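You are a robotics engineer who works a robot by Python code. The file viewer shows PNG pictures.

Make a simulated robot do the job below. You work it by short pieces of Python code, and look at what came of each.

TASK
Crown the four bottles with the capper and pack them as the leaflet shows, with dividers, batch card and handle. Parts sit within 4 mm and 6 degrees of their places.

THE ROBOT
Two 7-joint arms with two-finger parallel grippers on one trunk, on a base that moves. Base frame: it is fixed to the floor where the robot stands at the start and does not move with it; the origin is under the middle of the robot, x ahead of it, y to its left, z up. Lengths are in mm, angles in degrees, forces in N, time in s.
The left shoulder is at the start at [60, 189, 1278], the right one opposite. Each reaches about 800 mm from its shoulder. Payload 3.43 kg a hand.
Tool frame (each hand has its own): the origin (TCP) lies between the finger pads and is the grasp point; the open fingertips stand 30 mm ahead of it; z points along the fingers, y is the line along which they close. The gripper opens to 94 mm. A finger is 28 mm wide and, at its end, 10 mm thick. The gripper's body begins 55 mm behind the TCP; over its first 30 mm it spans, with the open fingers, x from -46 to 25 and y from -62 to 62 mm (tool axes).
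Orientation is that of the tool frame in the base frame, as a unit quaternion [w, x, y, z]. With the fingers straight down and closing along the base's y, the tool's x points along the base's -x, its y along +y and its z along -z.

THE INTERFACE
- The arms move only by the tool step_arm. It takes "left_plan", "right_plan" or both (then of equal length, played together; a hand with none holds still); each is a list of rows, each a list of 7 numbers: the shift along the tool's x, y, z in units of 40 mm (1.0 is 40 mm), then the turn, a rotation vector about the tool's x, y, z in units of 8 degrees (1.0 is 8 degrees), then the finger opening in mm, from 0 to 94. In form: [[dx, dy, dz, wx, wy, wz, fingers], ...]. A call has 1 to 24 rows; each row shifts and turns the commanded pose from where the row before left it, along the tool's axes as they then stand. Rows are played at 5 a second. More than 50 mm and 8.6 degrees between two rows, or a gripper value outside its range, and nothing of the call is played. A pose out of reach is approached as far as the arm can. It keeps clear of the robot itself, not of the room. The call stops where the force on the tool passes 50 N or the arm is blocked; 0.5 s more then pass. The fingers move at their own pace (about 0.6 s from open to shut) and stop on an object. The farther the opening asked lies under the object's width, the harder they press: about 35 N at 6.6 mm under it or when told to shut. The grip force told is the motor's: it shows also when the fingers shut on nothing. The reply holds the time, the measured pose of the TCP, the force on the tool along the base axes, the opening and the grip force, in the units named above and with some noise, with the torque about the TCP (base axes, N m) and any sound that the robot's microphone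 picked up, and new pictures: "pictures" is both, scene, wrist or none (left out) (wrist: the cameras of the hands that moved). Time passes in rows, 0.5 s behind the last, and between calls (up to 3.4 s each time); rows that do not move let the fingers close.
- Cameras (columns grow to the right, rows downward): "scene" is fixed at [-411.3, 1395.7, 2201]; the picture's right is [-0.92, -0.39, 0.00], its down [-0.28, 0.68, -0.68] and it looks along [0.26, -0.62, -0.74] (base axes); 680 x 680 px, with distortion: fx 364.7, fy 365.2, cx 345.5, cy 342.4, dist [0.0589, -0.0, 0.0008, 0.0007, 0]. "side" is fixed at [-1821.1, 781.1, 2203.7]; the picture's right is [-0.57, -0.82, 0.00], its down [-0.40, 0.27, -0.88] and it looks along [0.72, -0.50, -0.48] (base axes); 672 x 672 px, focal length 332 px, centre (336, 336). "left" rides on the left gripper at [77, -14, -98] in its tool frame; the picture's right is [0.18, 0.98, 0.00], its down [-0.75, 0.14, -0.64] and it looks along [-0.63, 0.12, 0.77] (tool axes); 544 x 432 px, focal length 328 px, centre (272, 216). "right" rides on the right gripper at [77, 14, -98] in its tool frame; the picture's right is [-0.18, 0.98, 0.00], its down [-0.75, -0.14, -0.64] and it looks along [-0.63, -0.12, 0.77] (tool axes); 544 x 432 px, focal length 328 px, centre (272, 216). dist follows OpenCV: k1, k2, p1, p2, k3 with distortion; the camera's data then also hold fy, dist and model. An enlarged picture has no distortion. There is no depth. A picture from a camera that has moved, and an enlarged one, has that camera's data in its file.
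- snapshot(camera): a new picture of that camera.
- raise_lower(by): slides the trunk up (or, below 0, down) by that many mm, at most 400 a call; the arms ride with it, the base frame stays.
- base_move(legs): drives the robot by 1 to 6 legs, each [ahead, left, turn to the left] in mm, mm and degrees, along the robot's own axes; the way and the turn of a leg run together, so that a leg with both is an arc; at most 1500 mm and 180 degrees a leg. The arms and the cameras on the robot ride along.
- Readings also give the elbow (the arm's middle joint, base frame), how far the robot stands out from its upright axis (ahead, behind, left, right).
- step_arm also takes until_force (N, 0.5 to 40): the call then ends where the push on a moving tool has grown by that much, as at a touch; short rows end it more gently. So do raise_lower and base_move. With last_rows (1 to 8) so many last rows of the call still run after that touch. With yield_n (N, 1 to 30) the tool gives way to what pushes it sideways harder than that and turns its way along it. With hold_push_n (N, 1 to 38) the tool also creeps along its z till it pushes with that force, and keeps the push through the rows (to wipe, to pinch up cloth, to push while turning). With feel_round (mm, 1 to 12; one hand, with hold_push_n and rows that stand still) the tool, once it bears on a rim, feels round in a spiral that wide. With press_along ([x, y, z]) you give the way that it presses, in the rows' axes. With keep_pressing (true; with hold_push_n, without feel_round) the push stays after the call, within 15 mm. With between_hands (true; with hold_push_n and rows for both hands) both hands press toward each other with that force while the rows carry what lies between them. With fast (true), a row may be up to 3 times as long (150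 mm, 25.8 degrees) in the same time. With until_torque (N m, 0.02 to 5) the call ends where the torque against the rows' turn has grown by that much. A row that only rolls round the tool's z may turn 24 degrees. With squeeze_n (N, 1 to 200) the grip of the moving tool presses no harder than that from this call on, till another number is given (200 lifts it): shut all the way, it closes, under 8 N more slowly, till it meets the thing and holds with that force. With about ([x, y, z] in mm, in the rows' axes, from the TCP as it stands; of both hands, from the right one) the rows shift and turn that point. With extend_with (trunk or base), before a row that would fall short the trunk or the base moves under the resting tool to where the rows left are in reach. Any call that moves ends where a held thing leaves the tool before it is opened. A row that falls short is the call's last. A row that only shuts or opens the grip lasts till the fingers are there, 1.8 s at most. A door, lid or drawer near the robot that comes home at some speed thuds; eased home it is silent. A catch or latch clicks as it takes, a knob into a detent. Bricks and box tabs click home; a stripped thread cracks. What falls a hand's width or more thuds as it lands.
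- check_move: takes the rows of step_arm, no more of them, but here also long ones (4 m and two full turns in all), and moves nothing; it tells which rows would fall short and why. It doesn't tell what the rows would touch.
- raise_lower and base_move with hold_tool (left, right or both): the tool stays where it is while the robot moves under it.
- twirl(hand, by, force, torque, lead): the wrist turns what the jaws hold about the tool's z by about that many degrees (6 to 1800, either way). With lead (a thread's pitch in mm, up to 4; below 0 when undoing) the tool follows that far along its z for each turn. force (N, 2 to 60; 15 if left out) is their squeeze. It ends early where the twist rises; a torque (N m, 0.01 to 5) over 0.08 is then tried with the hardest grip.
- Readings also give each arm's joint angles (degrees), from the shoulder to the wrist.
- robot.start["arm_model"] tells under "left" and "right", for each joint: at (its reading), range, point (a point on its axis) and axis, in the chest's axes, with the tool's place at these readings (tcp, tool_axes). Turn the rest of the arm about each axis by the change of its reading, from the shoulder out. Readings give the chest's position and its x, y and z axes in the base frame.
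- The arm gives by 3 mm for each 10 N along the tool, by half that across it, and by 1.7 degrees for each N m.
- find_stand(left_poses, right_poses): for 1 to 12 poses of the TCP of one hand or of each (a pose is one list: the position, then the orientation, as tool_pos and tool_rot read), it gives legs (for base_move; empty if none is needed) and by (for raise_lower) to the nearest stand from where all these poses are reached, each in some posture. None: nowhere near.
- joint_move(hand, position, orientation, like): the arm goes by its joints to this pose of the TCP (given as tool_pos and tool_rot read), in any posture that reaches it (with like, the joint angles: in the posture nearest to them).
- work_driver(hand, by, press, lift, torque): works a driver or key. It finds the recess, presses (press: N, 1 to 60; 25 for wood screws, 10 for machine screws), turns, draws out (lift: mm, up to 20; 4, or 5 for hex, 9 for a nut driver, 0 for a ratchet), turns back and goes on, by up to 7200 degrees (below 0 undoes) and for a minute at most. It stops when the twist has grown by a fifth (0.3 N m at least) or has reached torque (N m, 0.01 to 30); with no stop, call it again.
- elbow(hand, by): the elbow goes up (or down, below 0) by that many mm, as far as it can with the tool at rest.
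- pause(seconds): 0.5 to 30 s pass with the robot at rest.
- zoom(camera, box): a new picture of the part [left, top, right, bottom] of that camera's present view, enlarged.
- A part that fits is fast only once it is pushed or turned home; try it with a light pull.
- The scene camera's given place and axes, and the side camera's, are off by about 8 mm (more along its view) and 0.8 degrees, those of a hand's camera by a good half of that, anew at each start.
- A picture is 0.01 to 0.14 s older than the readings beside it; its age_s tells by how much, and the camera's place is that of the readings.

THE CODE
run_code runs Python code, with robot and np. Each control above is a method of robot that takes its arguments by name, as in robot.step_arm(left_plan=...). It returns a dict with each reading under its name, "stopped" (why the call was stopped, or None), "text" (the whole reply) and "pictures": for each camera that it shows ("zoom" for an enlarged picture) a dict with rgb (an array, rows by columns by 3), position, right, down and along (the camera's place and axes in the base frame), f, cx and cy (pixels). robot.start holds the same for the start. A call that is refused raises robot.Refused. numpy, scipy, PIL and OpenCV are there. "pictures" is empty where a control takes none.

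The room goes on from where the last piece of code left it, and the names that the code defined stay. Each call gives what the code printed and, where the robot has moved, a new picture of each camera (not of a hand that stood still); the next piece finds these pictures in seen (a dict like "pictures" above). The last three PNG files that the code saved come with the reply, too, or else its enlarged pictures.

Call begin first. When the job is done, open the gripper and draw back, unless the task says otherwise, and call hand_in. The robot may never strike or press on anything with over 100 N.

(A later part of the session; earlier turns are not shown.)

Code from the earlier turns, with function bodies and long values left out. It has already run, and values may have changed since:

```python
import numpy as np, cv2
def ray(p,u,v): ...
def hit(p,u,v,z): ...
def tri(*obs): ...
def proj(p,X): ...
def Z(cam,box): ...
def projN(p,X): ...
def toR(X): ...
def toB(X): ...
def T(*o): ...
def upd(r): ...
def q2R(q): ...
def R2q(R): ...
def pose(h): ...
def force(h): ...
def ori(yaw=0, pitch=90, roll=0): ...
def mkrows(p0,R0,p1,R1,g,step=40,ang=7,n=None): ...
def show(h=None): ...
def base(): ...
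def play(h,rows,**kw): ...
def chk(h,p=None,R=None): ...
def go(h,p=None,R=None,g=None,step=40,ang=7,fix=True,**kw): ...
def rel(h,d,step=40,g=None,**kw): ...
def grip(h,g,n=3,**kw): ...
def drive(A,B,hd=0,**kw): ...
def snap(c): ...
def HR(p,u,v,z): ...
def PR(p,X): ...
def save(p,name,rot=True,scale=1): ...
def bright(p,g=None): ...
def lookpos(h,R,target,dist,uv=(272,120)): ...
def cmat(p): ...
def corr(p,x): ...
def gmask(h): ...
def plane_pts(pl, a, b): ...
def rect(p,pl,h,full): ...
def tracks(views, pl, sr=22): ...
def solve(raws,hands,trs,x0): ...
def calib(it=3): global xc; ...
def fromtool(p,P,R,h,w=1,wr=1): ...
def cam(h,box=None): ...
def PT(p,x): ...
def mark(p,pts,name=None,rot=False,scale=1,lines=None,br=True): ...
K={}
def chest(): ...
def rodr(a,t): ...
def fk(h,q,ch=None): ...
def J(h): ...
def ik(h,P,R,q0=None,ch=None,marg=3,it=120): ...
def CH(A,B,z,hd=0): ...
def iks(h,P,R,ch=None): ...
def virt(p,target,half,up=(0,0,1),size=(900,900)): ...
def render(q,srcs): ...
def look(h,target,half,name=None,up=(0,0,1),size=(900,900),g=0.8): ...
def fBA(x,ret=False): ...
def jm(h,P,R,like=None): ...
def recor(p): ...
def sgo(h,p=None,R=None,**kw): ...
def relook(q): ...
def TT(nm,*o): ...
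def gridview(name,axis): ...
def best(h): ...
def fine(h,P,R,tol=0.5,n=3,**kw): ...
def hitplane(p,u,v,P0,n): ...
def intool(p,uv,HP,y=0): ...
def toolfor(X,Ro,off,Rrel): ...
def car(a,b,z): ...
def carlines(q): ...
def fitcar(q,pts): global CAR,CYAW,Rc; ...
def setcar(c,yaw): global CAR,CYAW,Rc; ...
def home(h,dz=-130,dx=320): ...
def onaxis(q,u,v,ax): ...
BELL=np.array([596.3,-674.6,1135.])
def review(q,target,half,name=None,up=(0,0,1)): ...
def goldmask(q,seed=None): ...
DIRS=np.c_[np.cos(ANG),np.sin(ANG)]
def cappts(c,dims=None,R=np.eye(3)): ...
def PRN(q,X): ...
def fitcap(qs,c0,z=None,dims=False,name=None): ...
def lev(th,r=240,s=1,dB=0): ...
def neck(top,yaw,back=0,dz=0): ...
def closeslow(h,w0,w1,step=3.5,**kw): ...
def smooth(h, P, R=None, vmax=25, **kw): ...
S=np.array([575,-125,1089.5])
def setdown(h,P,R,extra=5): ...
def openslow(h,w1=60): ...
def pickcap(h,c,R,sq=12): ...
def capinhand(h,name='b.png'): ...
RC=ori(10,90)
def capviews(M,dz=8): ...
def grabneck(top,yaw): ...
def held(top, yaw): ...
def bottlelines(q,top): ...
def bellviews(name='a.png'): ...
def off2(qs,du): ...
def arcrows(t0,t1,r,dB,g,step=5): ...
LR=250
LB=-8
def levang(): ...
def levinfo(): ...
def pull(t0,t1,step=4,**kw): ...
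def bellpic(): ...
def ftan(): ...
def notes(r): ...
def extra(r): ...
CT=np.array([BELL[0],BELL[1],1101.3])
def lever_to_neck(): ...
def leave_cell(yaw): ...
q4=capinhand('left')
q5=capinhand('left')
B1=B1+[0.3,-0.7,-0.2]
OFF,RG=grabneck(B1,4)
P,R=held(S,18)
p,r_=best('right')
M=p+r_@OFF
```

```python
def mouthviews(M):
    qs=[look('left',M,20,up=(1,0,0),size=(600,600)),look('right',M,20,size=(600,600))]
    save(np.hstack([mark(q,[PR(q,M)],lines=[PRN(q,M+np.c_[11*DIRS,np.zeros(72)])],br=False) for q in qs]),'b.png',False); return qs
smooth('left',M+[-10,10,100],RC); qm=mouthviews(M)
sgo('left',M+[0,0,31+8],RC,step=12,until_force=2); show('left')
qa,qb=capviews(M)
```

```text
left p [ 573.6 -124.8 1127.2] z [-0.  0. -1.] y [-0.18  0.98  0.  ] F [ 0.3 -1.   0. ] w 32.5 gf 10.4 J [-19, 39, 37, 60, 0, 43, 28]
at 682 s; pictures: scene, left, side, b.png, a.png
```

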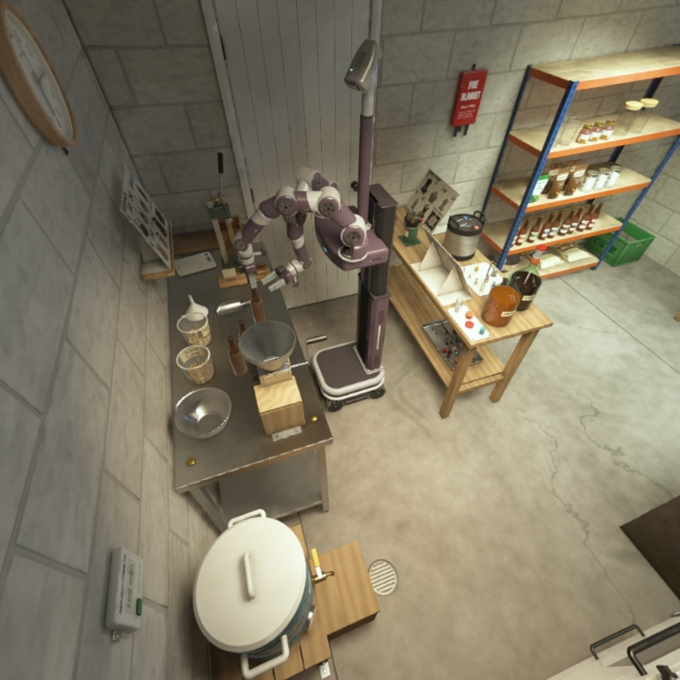

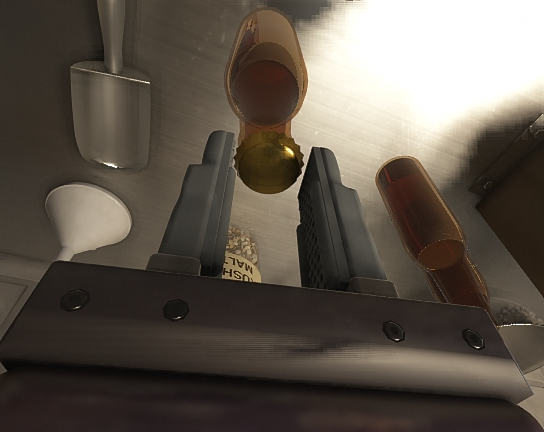

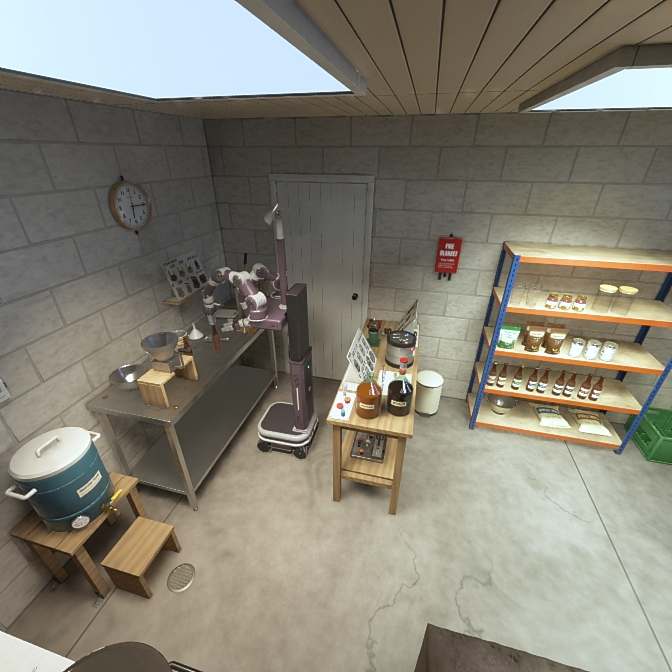

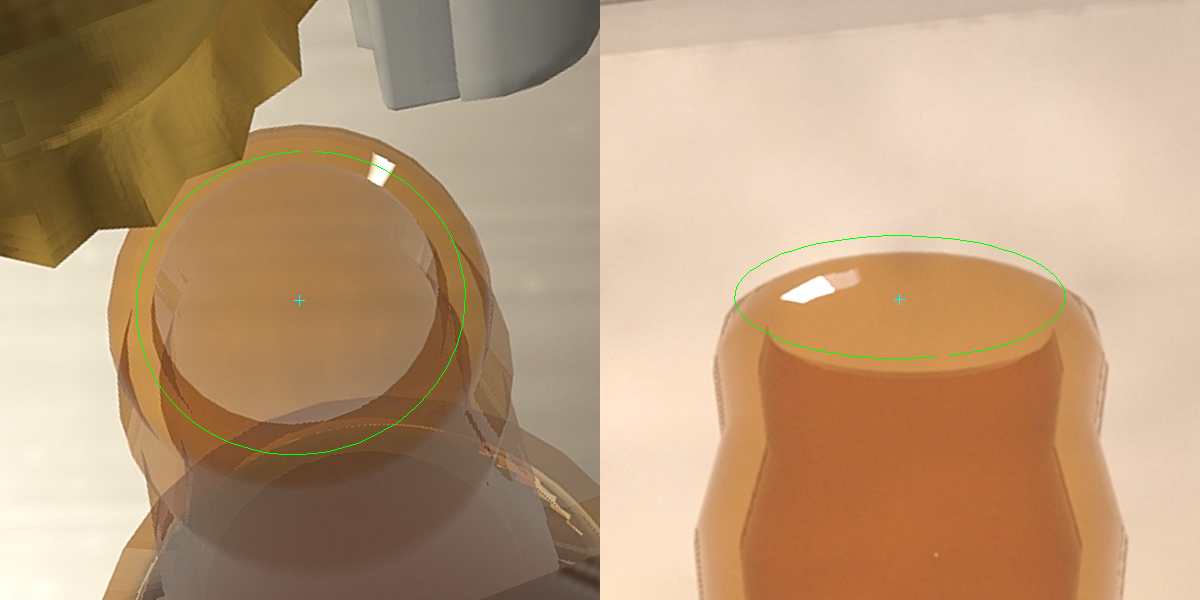

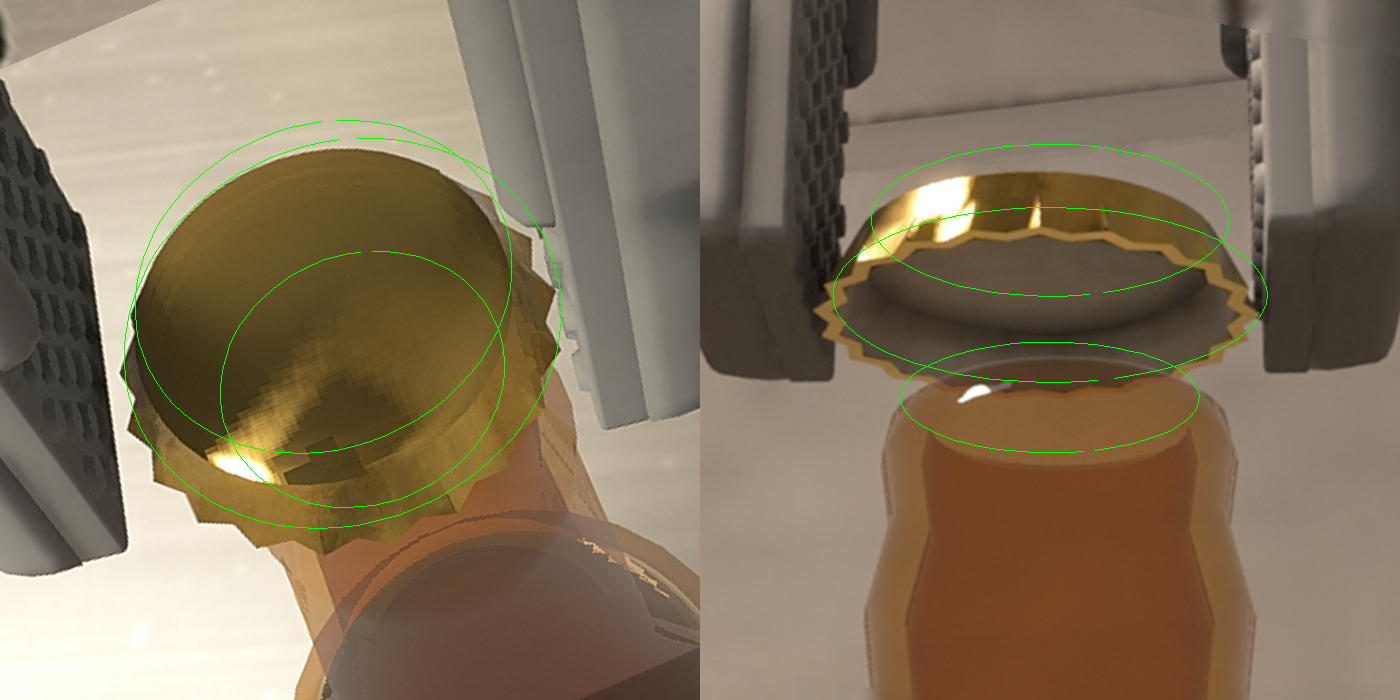

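```python
M2,e=T((qm[0],296,293),(qm[1],310,313)); print(M2-M,e)
X,e=T((qa,341,357),(qb,337,313)); print(X-M2,e)
def capcorr(X,M2,du):
    fw=toR(qb['along']); fw[2]=0; fw/=np.linalg.norm(fw); rt=toR(qb['right'])
    lat=du*np.linalg.norm(toR(qb['position'])-M2)/qb['f']
    d=fw*((M2-X)@fw)+rt*lat; print('shift',d); return d
d=capcorr(X,M2,23); M=M2.copy(); rel('left',d)
qa,qb=capviews(M,X[2]-M[2]); show('left')
```

```text
[ 0.87 -0.07 -0.61] [0.4 0.4]
[-2.71  0.44  6.86] [0.17 0.17]
shift [ 2.85 -1.07  0.  ]
left p [ 575.6 -124.7 1127.5] z [-0.  0. -1.] y [-0.18  0.98  0.  ] F [ 0.5  0.2 -0.3] w 32.5 gf 10.1 J [-19, 40, 37, 60, 0, 44, 28]
at 682 s; pictures: scene, side, a.png
```

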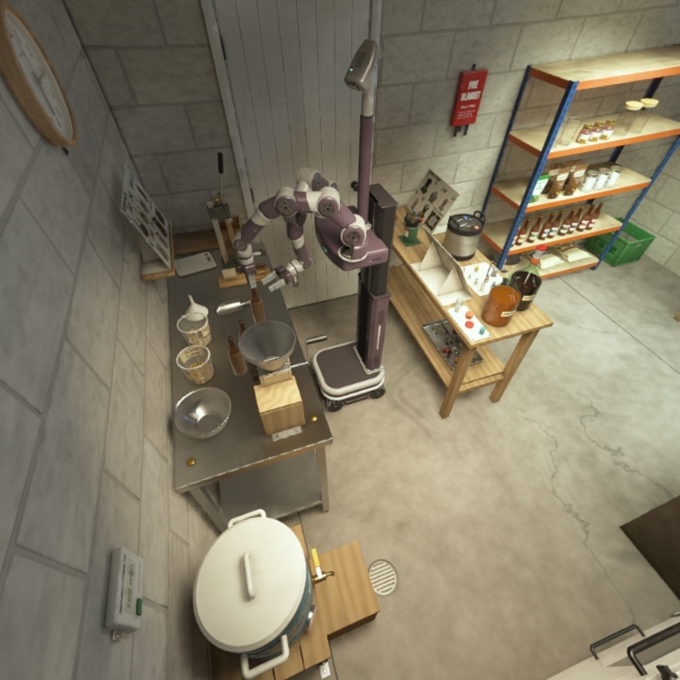

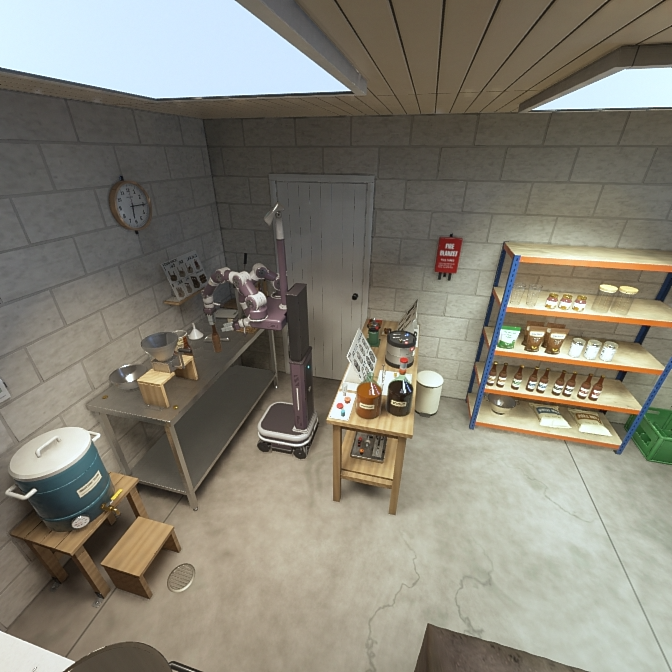

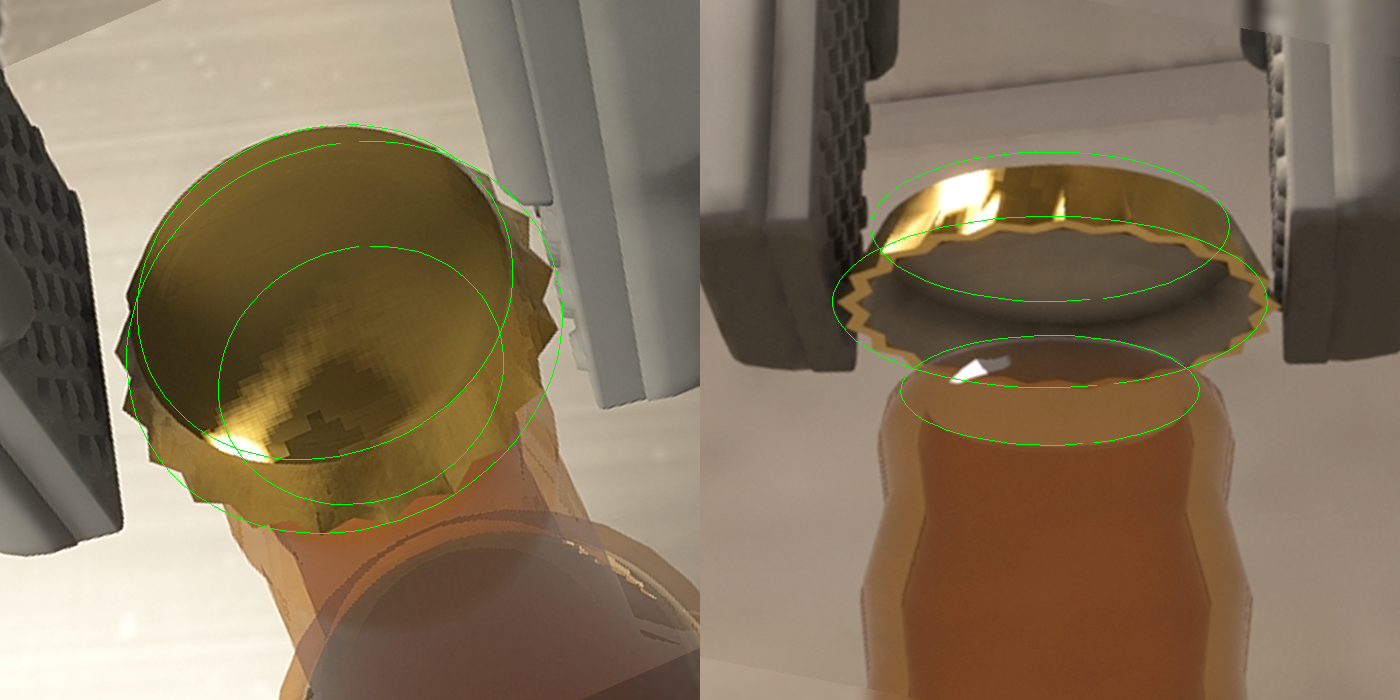

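```python
import inspect
names="toR toB ori pose force J show base drive go sgo smooth rel fine best grip closeslow openslow play mkrows chk jm home upd notes extra cam look Z snap T TT HR PR PRN hitplane onaxis intool toolfor mark save bright car setcar fitcar carlines fitcap pickcap capinhand mouthviews capviews capcorr neck grabneck held setdown bottlelines bellviews off2 lev arcrows pull levang levinfo ftan bellpic lever_to_neck leave_cell".split()
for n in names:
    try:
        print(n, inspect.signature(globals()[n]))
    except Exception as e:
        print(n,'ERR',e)
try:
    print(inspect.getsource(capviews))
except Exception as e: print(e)
print(M, pose('left'), pose('right'), base())
```

```text
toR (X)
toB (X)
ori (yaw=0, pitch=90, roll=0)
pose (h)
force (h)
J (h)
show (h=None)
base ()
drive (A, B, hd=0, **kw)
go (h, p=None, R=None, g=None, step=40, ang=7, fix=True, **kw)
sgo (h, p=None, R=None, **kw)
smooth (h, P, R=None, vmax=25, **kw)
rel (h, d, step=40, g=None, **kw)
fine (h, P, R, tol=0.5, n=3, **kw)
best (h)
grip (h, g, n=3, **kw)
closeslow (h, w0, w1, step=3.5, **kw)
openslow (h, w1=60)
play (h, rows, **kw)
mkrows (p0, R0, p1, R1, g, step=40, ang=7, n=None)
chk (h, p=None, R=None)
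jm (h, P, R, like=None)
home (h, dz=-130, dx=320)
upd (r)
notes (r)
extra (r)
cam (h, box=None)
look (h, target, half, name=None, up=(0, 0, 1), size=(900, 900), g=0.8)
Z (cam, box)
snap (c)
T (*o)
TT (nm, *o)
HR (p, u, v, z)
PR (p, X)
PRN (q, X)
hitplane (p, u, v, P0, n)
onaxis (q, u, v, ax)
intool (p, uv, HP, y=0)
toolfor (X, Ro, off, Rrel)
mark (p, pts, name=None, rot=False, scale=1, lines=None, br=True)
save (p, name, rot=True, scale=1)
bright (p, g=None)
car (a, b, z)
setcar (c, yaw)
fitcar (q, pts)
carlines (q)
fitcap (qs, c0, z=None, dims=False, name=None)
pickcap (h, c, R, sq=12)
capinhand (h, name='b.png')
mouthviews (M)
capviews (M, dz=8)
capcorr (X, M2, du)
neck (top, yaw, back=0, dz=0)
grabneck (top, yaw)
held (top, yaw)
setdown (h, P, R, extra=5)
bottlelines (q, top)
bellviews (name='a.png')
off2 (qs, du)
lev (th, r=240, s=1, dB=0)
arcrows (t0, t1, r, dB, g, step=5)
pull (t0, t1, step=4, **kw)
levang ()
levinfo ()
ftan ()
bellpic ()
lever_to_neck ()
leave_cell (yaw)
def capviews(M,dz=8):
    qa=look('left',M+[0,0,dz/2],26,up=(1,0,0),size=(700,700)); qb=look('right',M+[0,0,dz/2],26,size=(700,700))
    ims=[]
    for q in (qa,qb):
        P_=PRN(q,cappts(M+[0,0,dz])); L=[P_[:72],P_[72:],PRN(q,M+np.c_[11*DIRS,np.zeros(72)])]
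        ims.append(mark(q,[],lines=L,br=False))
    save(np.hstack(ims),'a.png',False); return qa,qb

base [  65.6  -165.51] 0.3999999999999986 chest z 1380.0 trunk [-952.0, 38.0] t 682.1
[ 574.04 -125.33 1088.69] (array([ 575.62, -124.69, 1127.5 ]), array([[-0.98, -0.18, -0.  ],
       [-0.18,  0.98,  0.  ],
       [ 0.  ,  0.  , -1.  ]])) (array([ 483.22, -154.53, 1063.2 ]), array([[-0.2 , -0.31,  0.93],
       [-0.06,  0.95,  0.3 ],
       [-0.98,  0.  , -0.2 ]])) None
at 682 s; pictures: none, as the robot has not moved
```

```python
r=rel('left',[0,0,-13.5],step=1.3,until_force=2); show('left'); print(best('left')[0]-M)
qa,qb=capviews(M,-5)
```

```text
>> stopped in row 11 (left hand): the force on the tool changed by as much as was asked; the commanded pose now l | 
left p [ 575.6 -125.  1115.9] z [-0.  0. -1.] y [-0.18  0.98  0.  ] F [ 0.2  1.3 -0.9] w 32.5 gf 10.2 J [-19, 41, 37, 59, 0, 42, 29]
[ 1.33 -0.06 26.97]
at 685 s; pictures: scene, left, side, a.png
```

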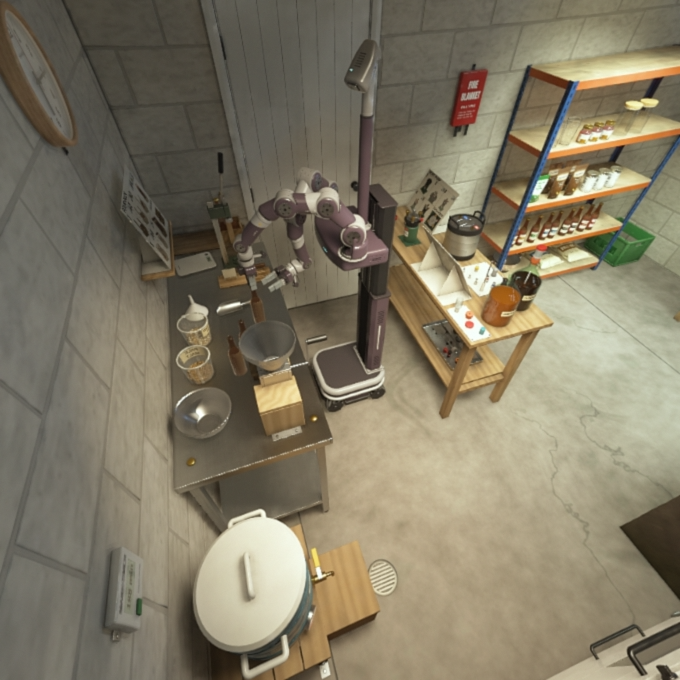

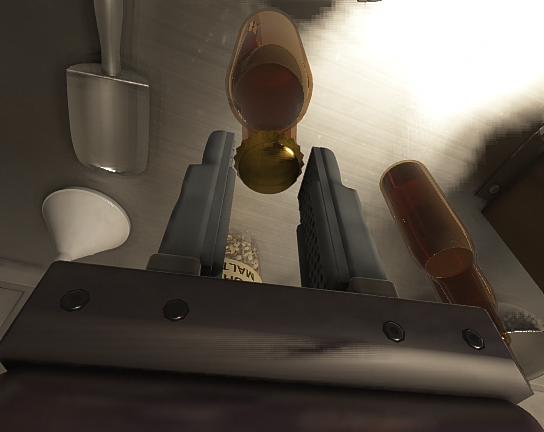

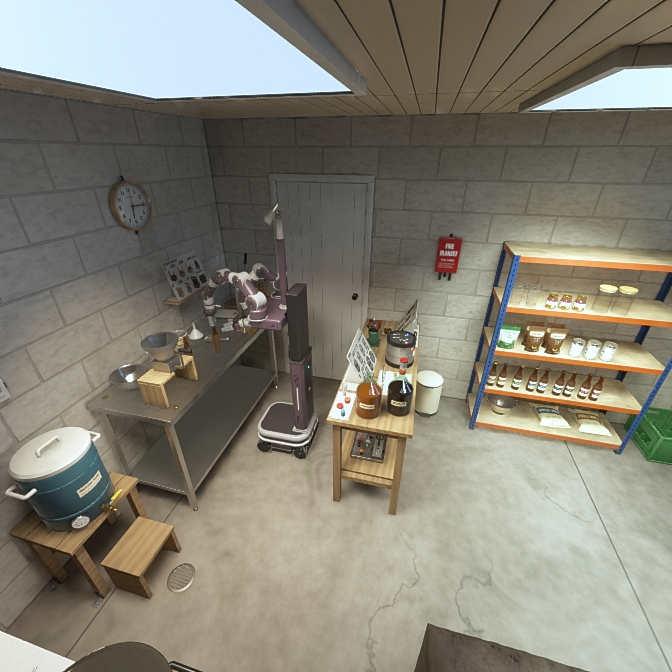

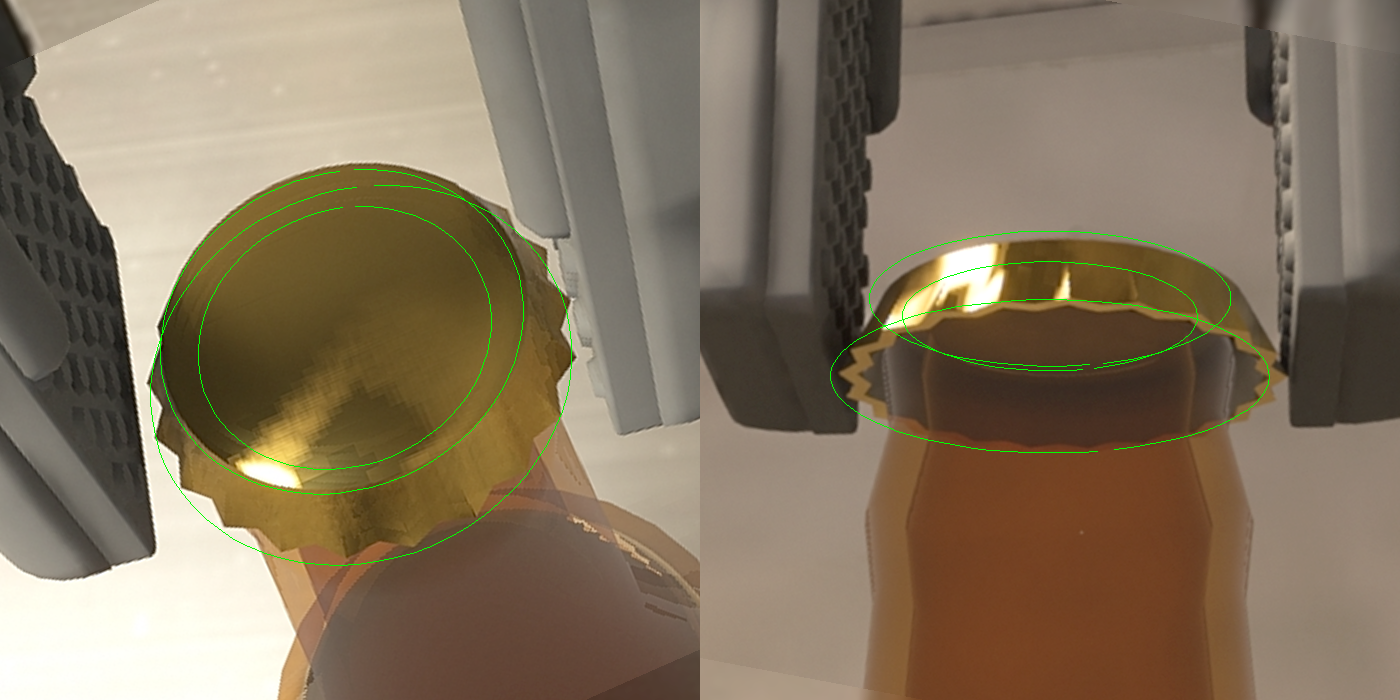

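```python
openslow('left',50); rel('left',[0,0,70],step=12); show('left')
qa,qb=capviews(M,-5)
```

```text
left p [ 574.5 -124.7 1183.6] z [ 0.  0. -1.] y [-0.18  0.98  0.  ] F [ 0.7 -0.3  1.3] w 49.9 gf 0.1 J [-19, 33, 35, 63, 0, 49, 28]
at 688 s; pictures: scene, left, side, a.png
```

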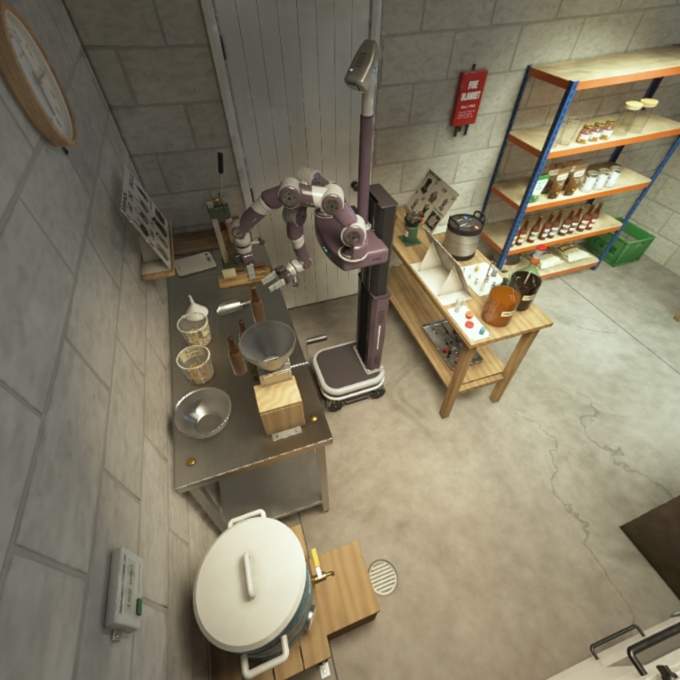

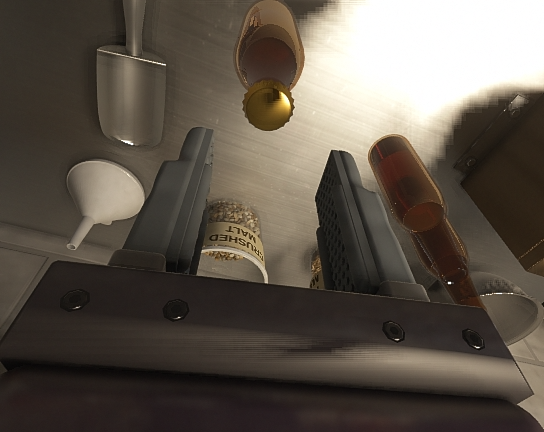

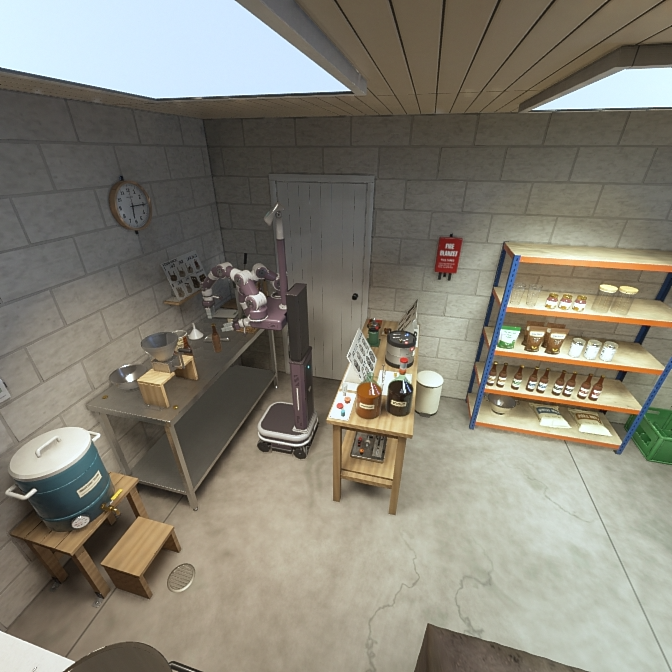

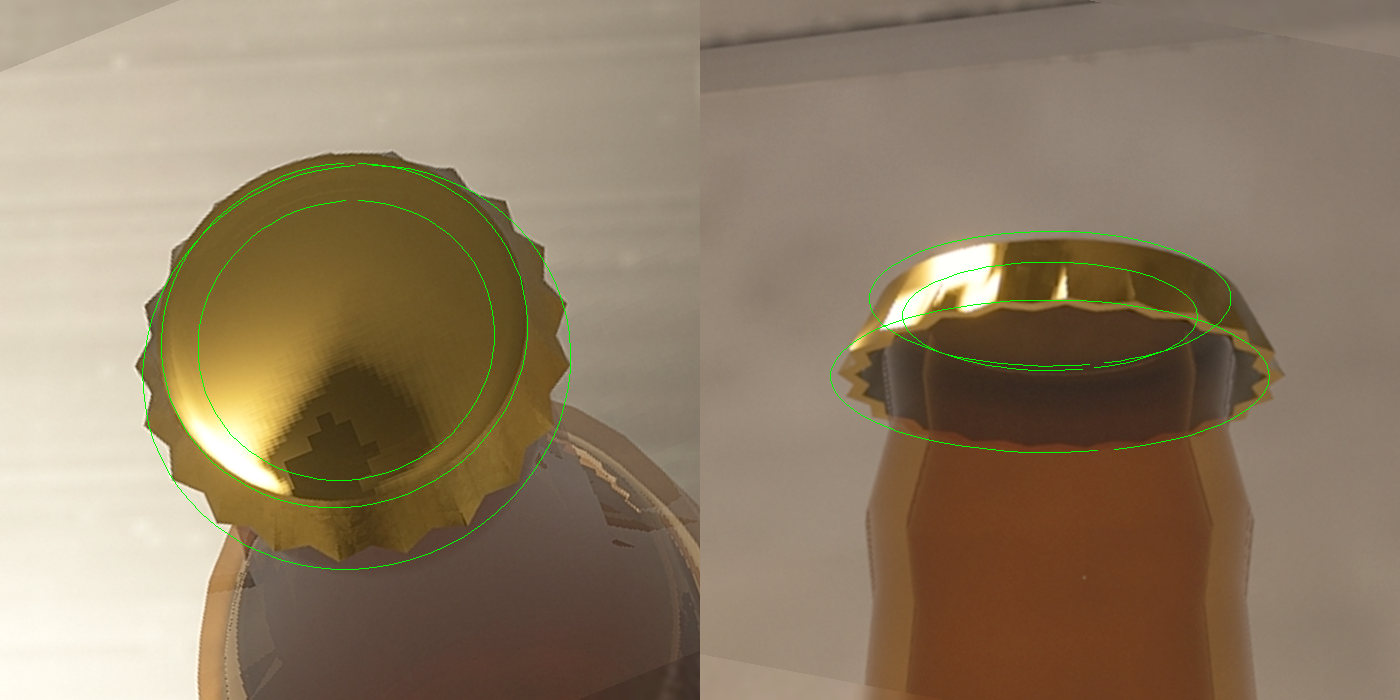

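```python
sgo('left',[470,-10,1220],ori(0,90),fix=False); home('left')
M=M+[0.8,-0.5,0]
OFF,RG=grabneck(M,18)
p,R=pose('right'); smooth('right',p+[0,0,110],R,vmax=15); show('right')
q=look('right',M+[0,0,110],30,'a.png',size=(600,600))
```

```text
fine err [-0.4 -0.1 -0.2] 0.28
right p [ 565.5 -129.5 1062.2] z [ 0.93  0.3  -0.2 ] y [-0.31  0.95 -0.  ] F [-0.7  0.5 -0.3] w 29.7 gf 34.2 J [-33, 60, 54, 67, 15, -80, 0]
top in tool [-29.12  -0.14   4.4 ]
right p [ 564.9 -129.1 1172.3] z [ 0.93  0.31 -0.21] y [-0.32  0.95 -0.  ] F [ 0.1 -0.2 -5. ] w 29.7 gf 34.0 J [-33, 36, 56, 86, 15, -76, -1]
at 701 s; pictures: scene, right, left, side, a.png
```

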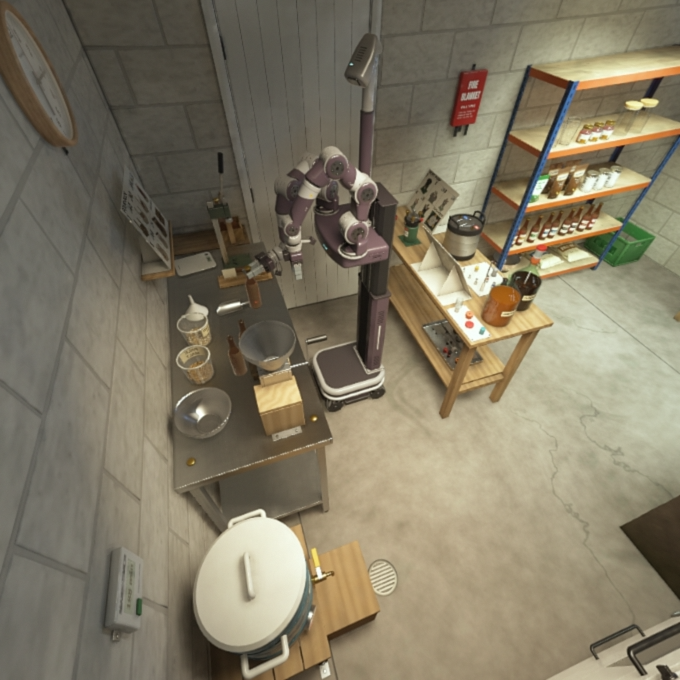

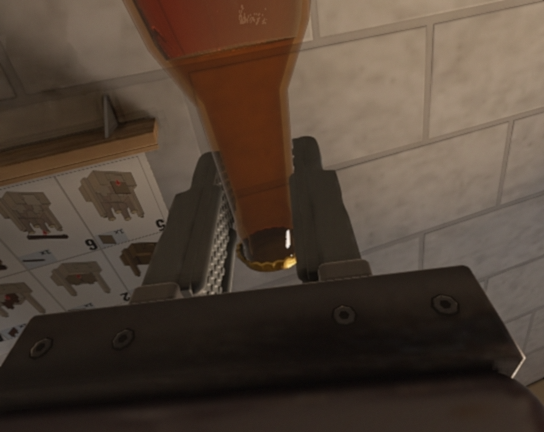

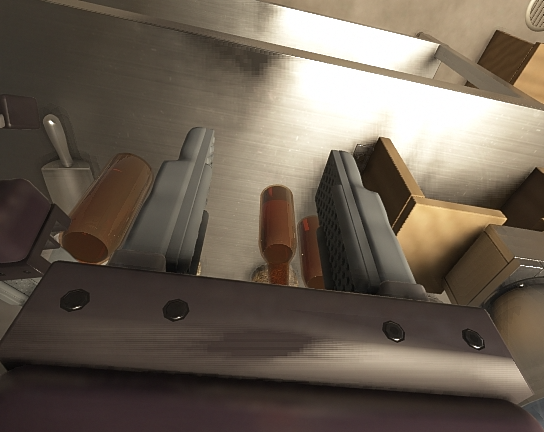

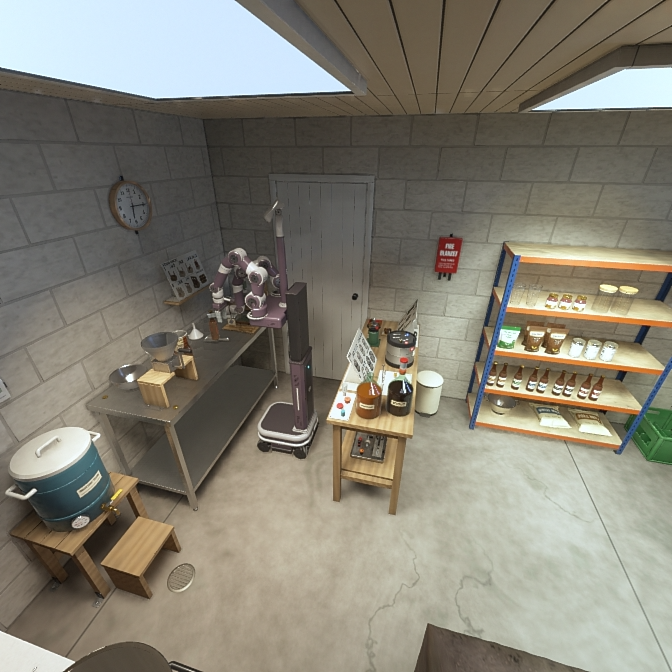

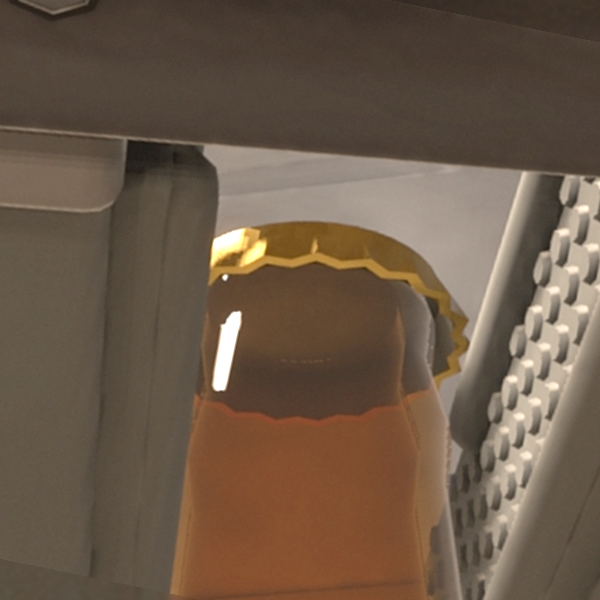

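```python
upd(robot.base_move(legs=[[-100,0,0]])); base()
drive(-40,-700,0)
smooth('right',*held([480,-675,1112],18))
sgo('left',[510,-450,1150],ori(-72,52),g=94)
show()
smooth('right',*held([560,-674.6,1109],18),until_force=3)
q=look('left',[580,-675,1060],130,'a.png')
```

```text
base [ -35.38 -166.62] 0.7000000000000028 chest z 1394.2 trunk [-967.0, 23.0] t 702.4
base [ -44.65 -700.43] -1.0 chest z 1395.3 trunk [-967.0, 23.0] t 705.7
left p [ 508.6 -448.8 1150.7] z [ 0.19 -0.58 -0.79] y [0.95 0.31 0.  ] F [-0.5  1.2 -0.5] w 93.7 gf 0.0 J [23, 46, 40, 52, 48, 56, -127]
right p [ 468.7 -678.9 1085.7] z [ 0.93  0.3  -0.21] y [-0.31  0.95 -0.01] F [ 0.3  0.  -5.3] w 29.5 gf 34.2 J [-31, 58, 55, 68, 12, -79, 0]
at 716 s; pictures: scene, right, left, side, a.png
```

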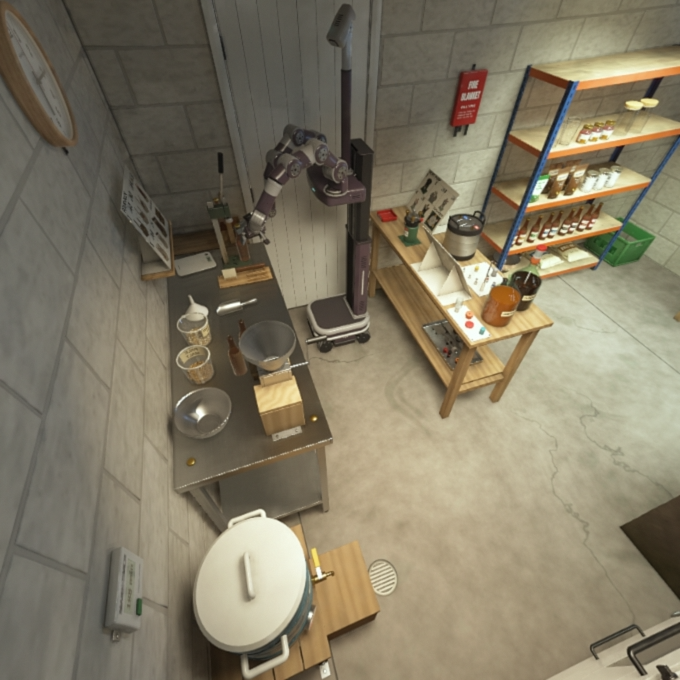

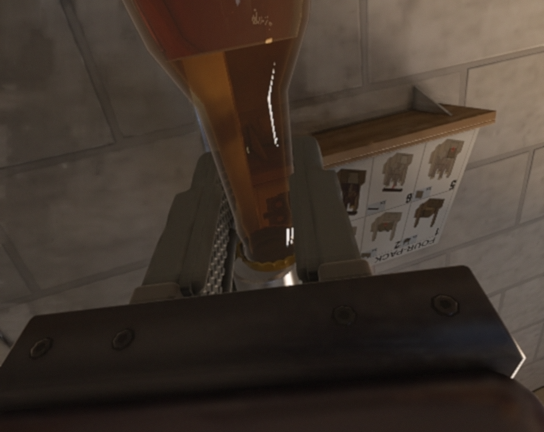

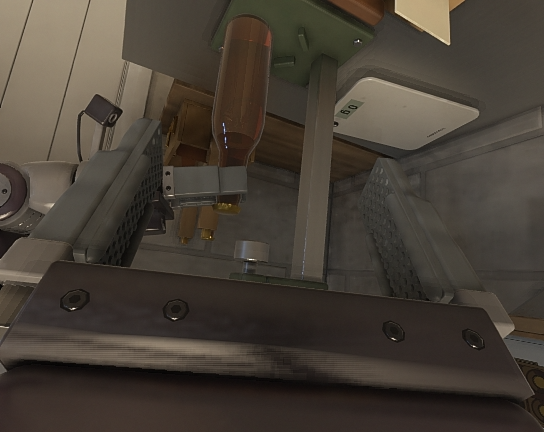

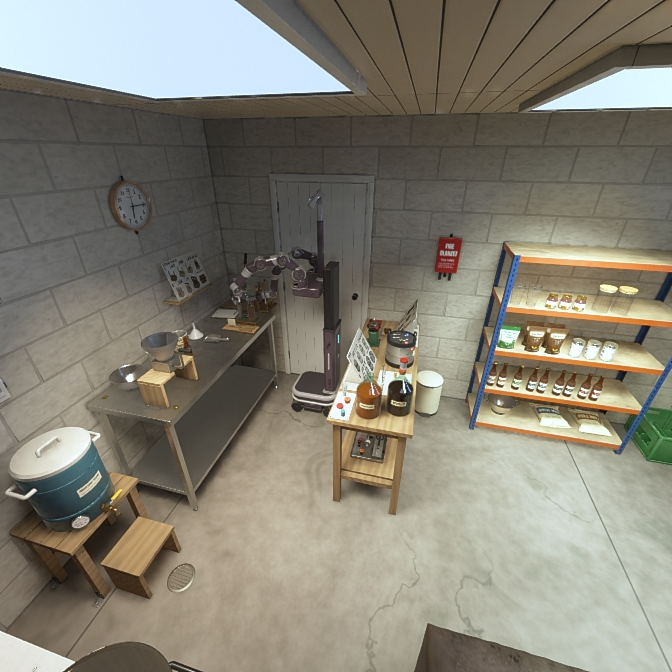

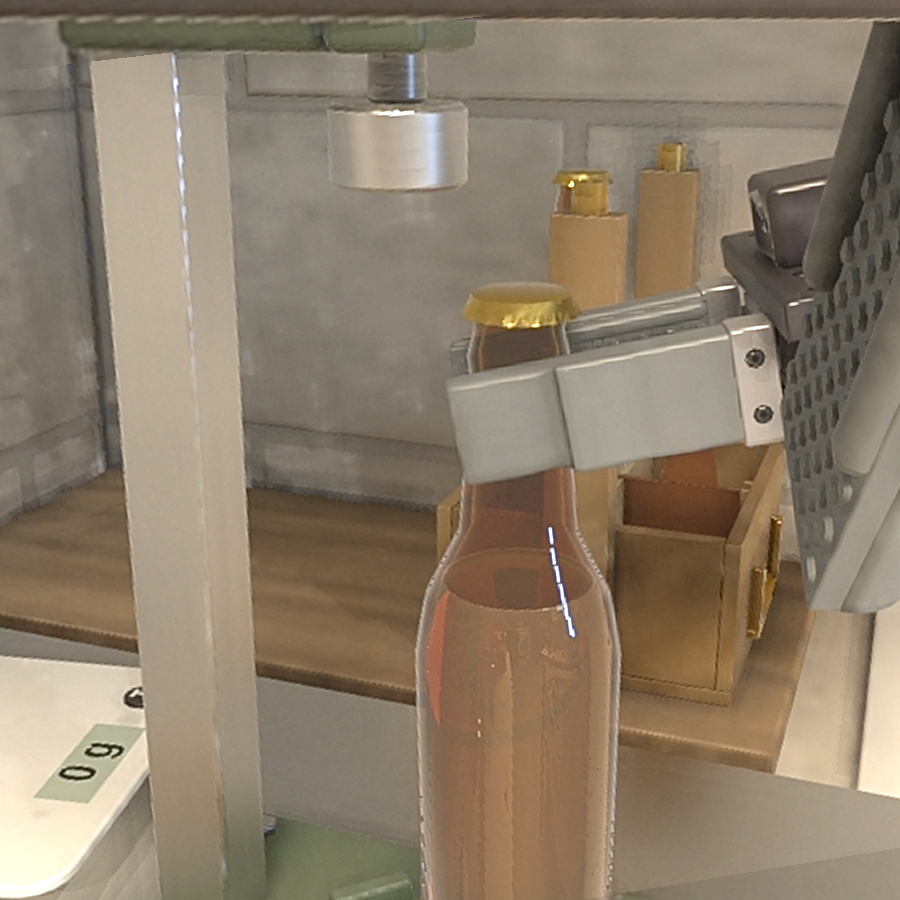

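```python
P,R=held([BELL[0]+0.7,BELL[1]+0.5,1107],18)
r=smooth('right',P,R,vmax=8,until_force=3); show('right')
fine('right',P,R,n=1,tol=0.6,until_force=3)
r=rel('right',[0,0,-11],step=1.5,until_force=4); show('right')
p,r_=best('right'); print('top',p+r_@OFF)
if r['stopped']:
    openslow('right',60)
    sgo('right',*neck(CT,18,back=90),step=15,until_force=3)
    qs=bellviews()
```

```text
right p [ 586.6 -678.  1078.7] z [ 0.93  0.31 -0.21] y [-0.32  0.95  0.  ] F [-0.4  0.3 -5.6] w 29.5 gf 33.7 J [-22, 72, 39, 51, 3, -60, -1]
fine err [-0.6 -0.3  0.3] 0.25
  >> stopped in row 7 (right hand): the force on the tool changed by as much as was asked; the commanded pose now l | 
right p [ 587.1 -675.5 1075.8] z [ 0.93  0.3  -0.21] y [-0.31  0.95 -0.  ] F [ 0.4 -0.3 -3.8] w 29.5 gf 33.6 J [-23, 73, 38, 50, 4, -59, -2]
top [ 596.19 -673.06 1103.07]
at 727 s; pictures: scene, right, side, a.png
```

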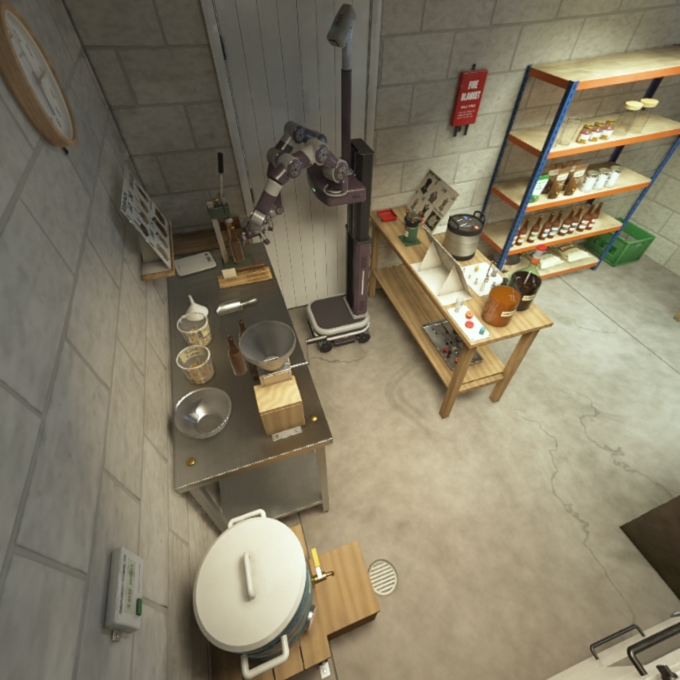

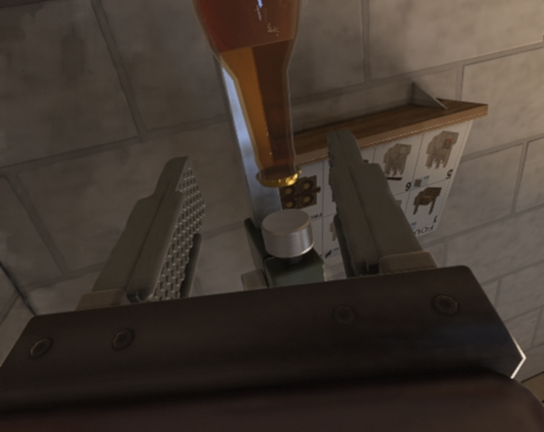

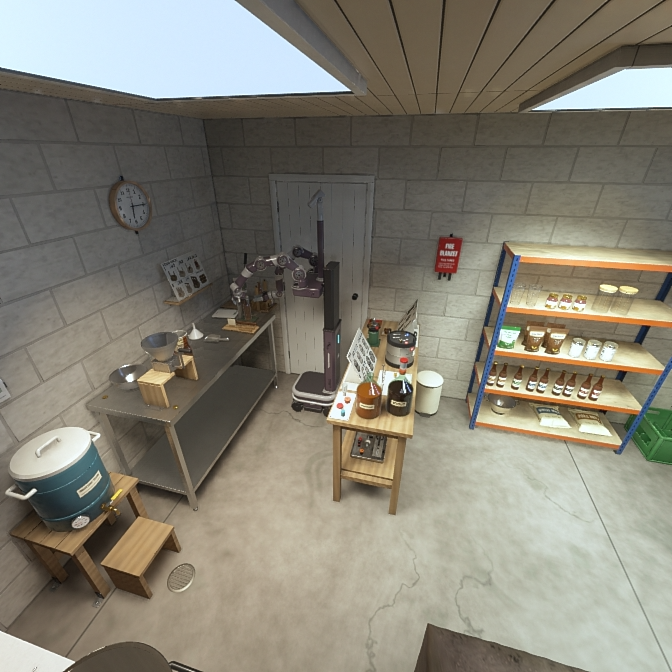

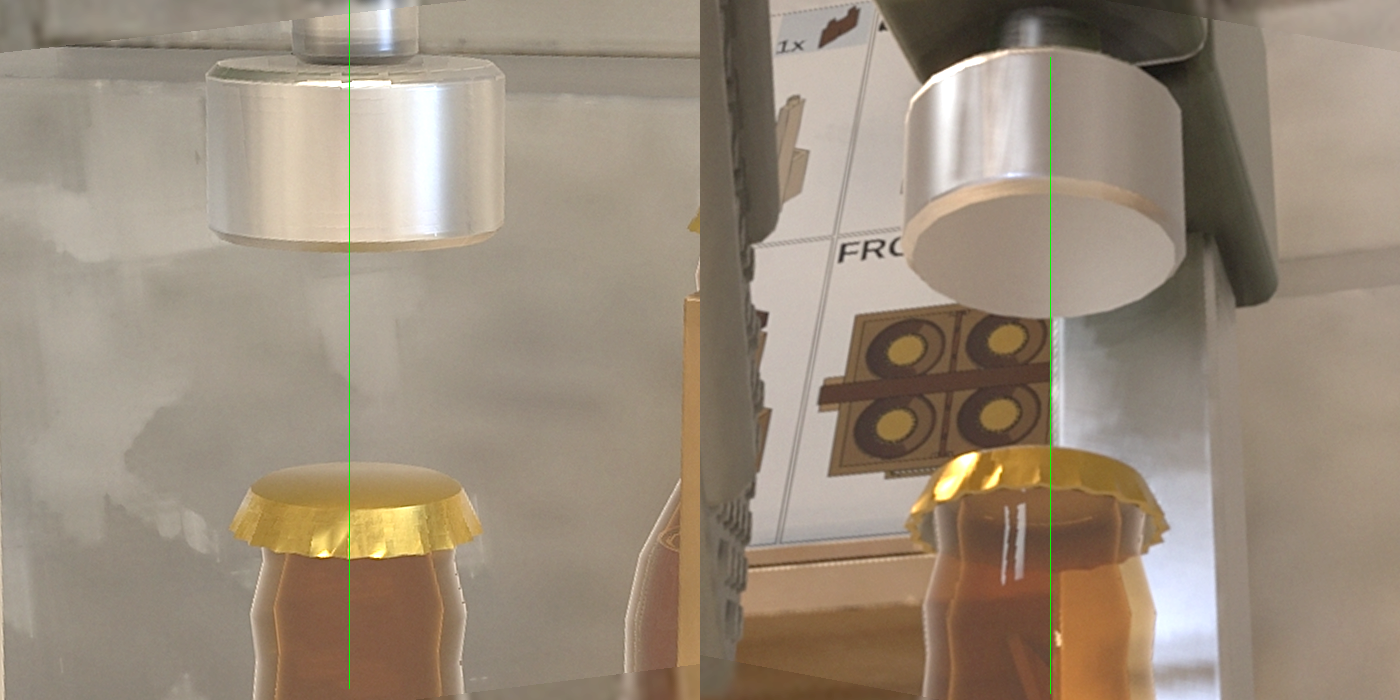

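```python
print(off2(qs,[1,-6.5]), LR, LB)
LR=258
sgo('right',[450,-780,1200],ori(25,10),fix=False); drive(10,-700,0,hold_tool='left')
sgo('right',[490,-810,1330],ori(60,5),fix=False)
sgo('right',*lev(12.4,LR,-1,-85),g=60)
q=look('right',lev(12.4,LR,-1,0)[0],70,'a.png',size=(700,700))
show()
```

```text
[-0.45  0.74] 250 -8
base [   9.28 -697.32] -0.20000000000000284 chest z 1405.5 trunk [-979.0, 11.0] t 731.0
left p [ 507.  -448.4 1150.3] z [ 0.19 -0.58 -0.79] y [ 0.95  0.31 -0.  ] F [0.2 0.2 0.1] w 93.7 gf 0.2 J [25, 34, 49, 63, 50, 53, -134]
right p [ 558.6 -793.4 1454.1] z [0. 1. 0.] y [-0.98  0.   -0.21] F [-0.8 -0.5 -0.4] w 59.5 gf 0.0 J [13, 36, 26, 61, -97, -101, 44]
at 736 s; pictures: scene, right, side, a.png
```

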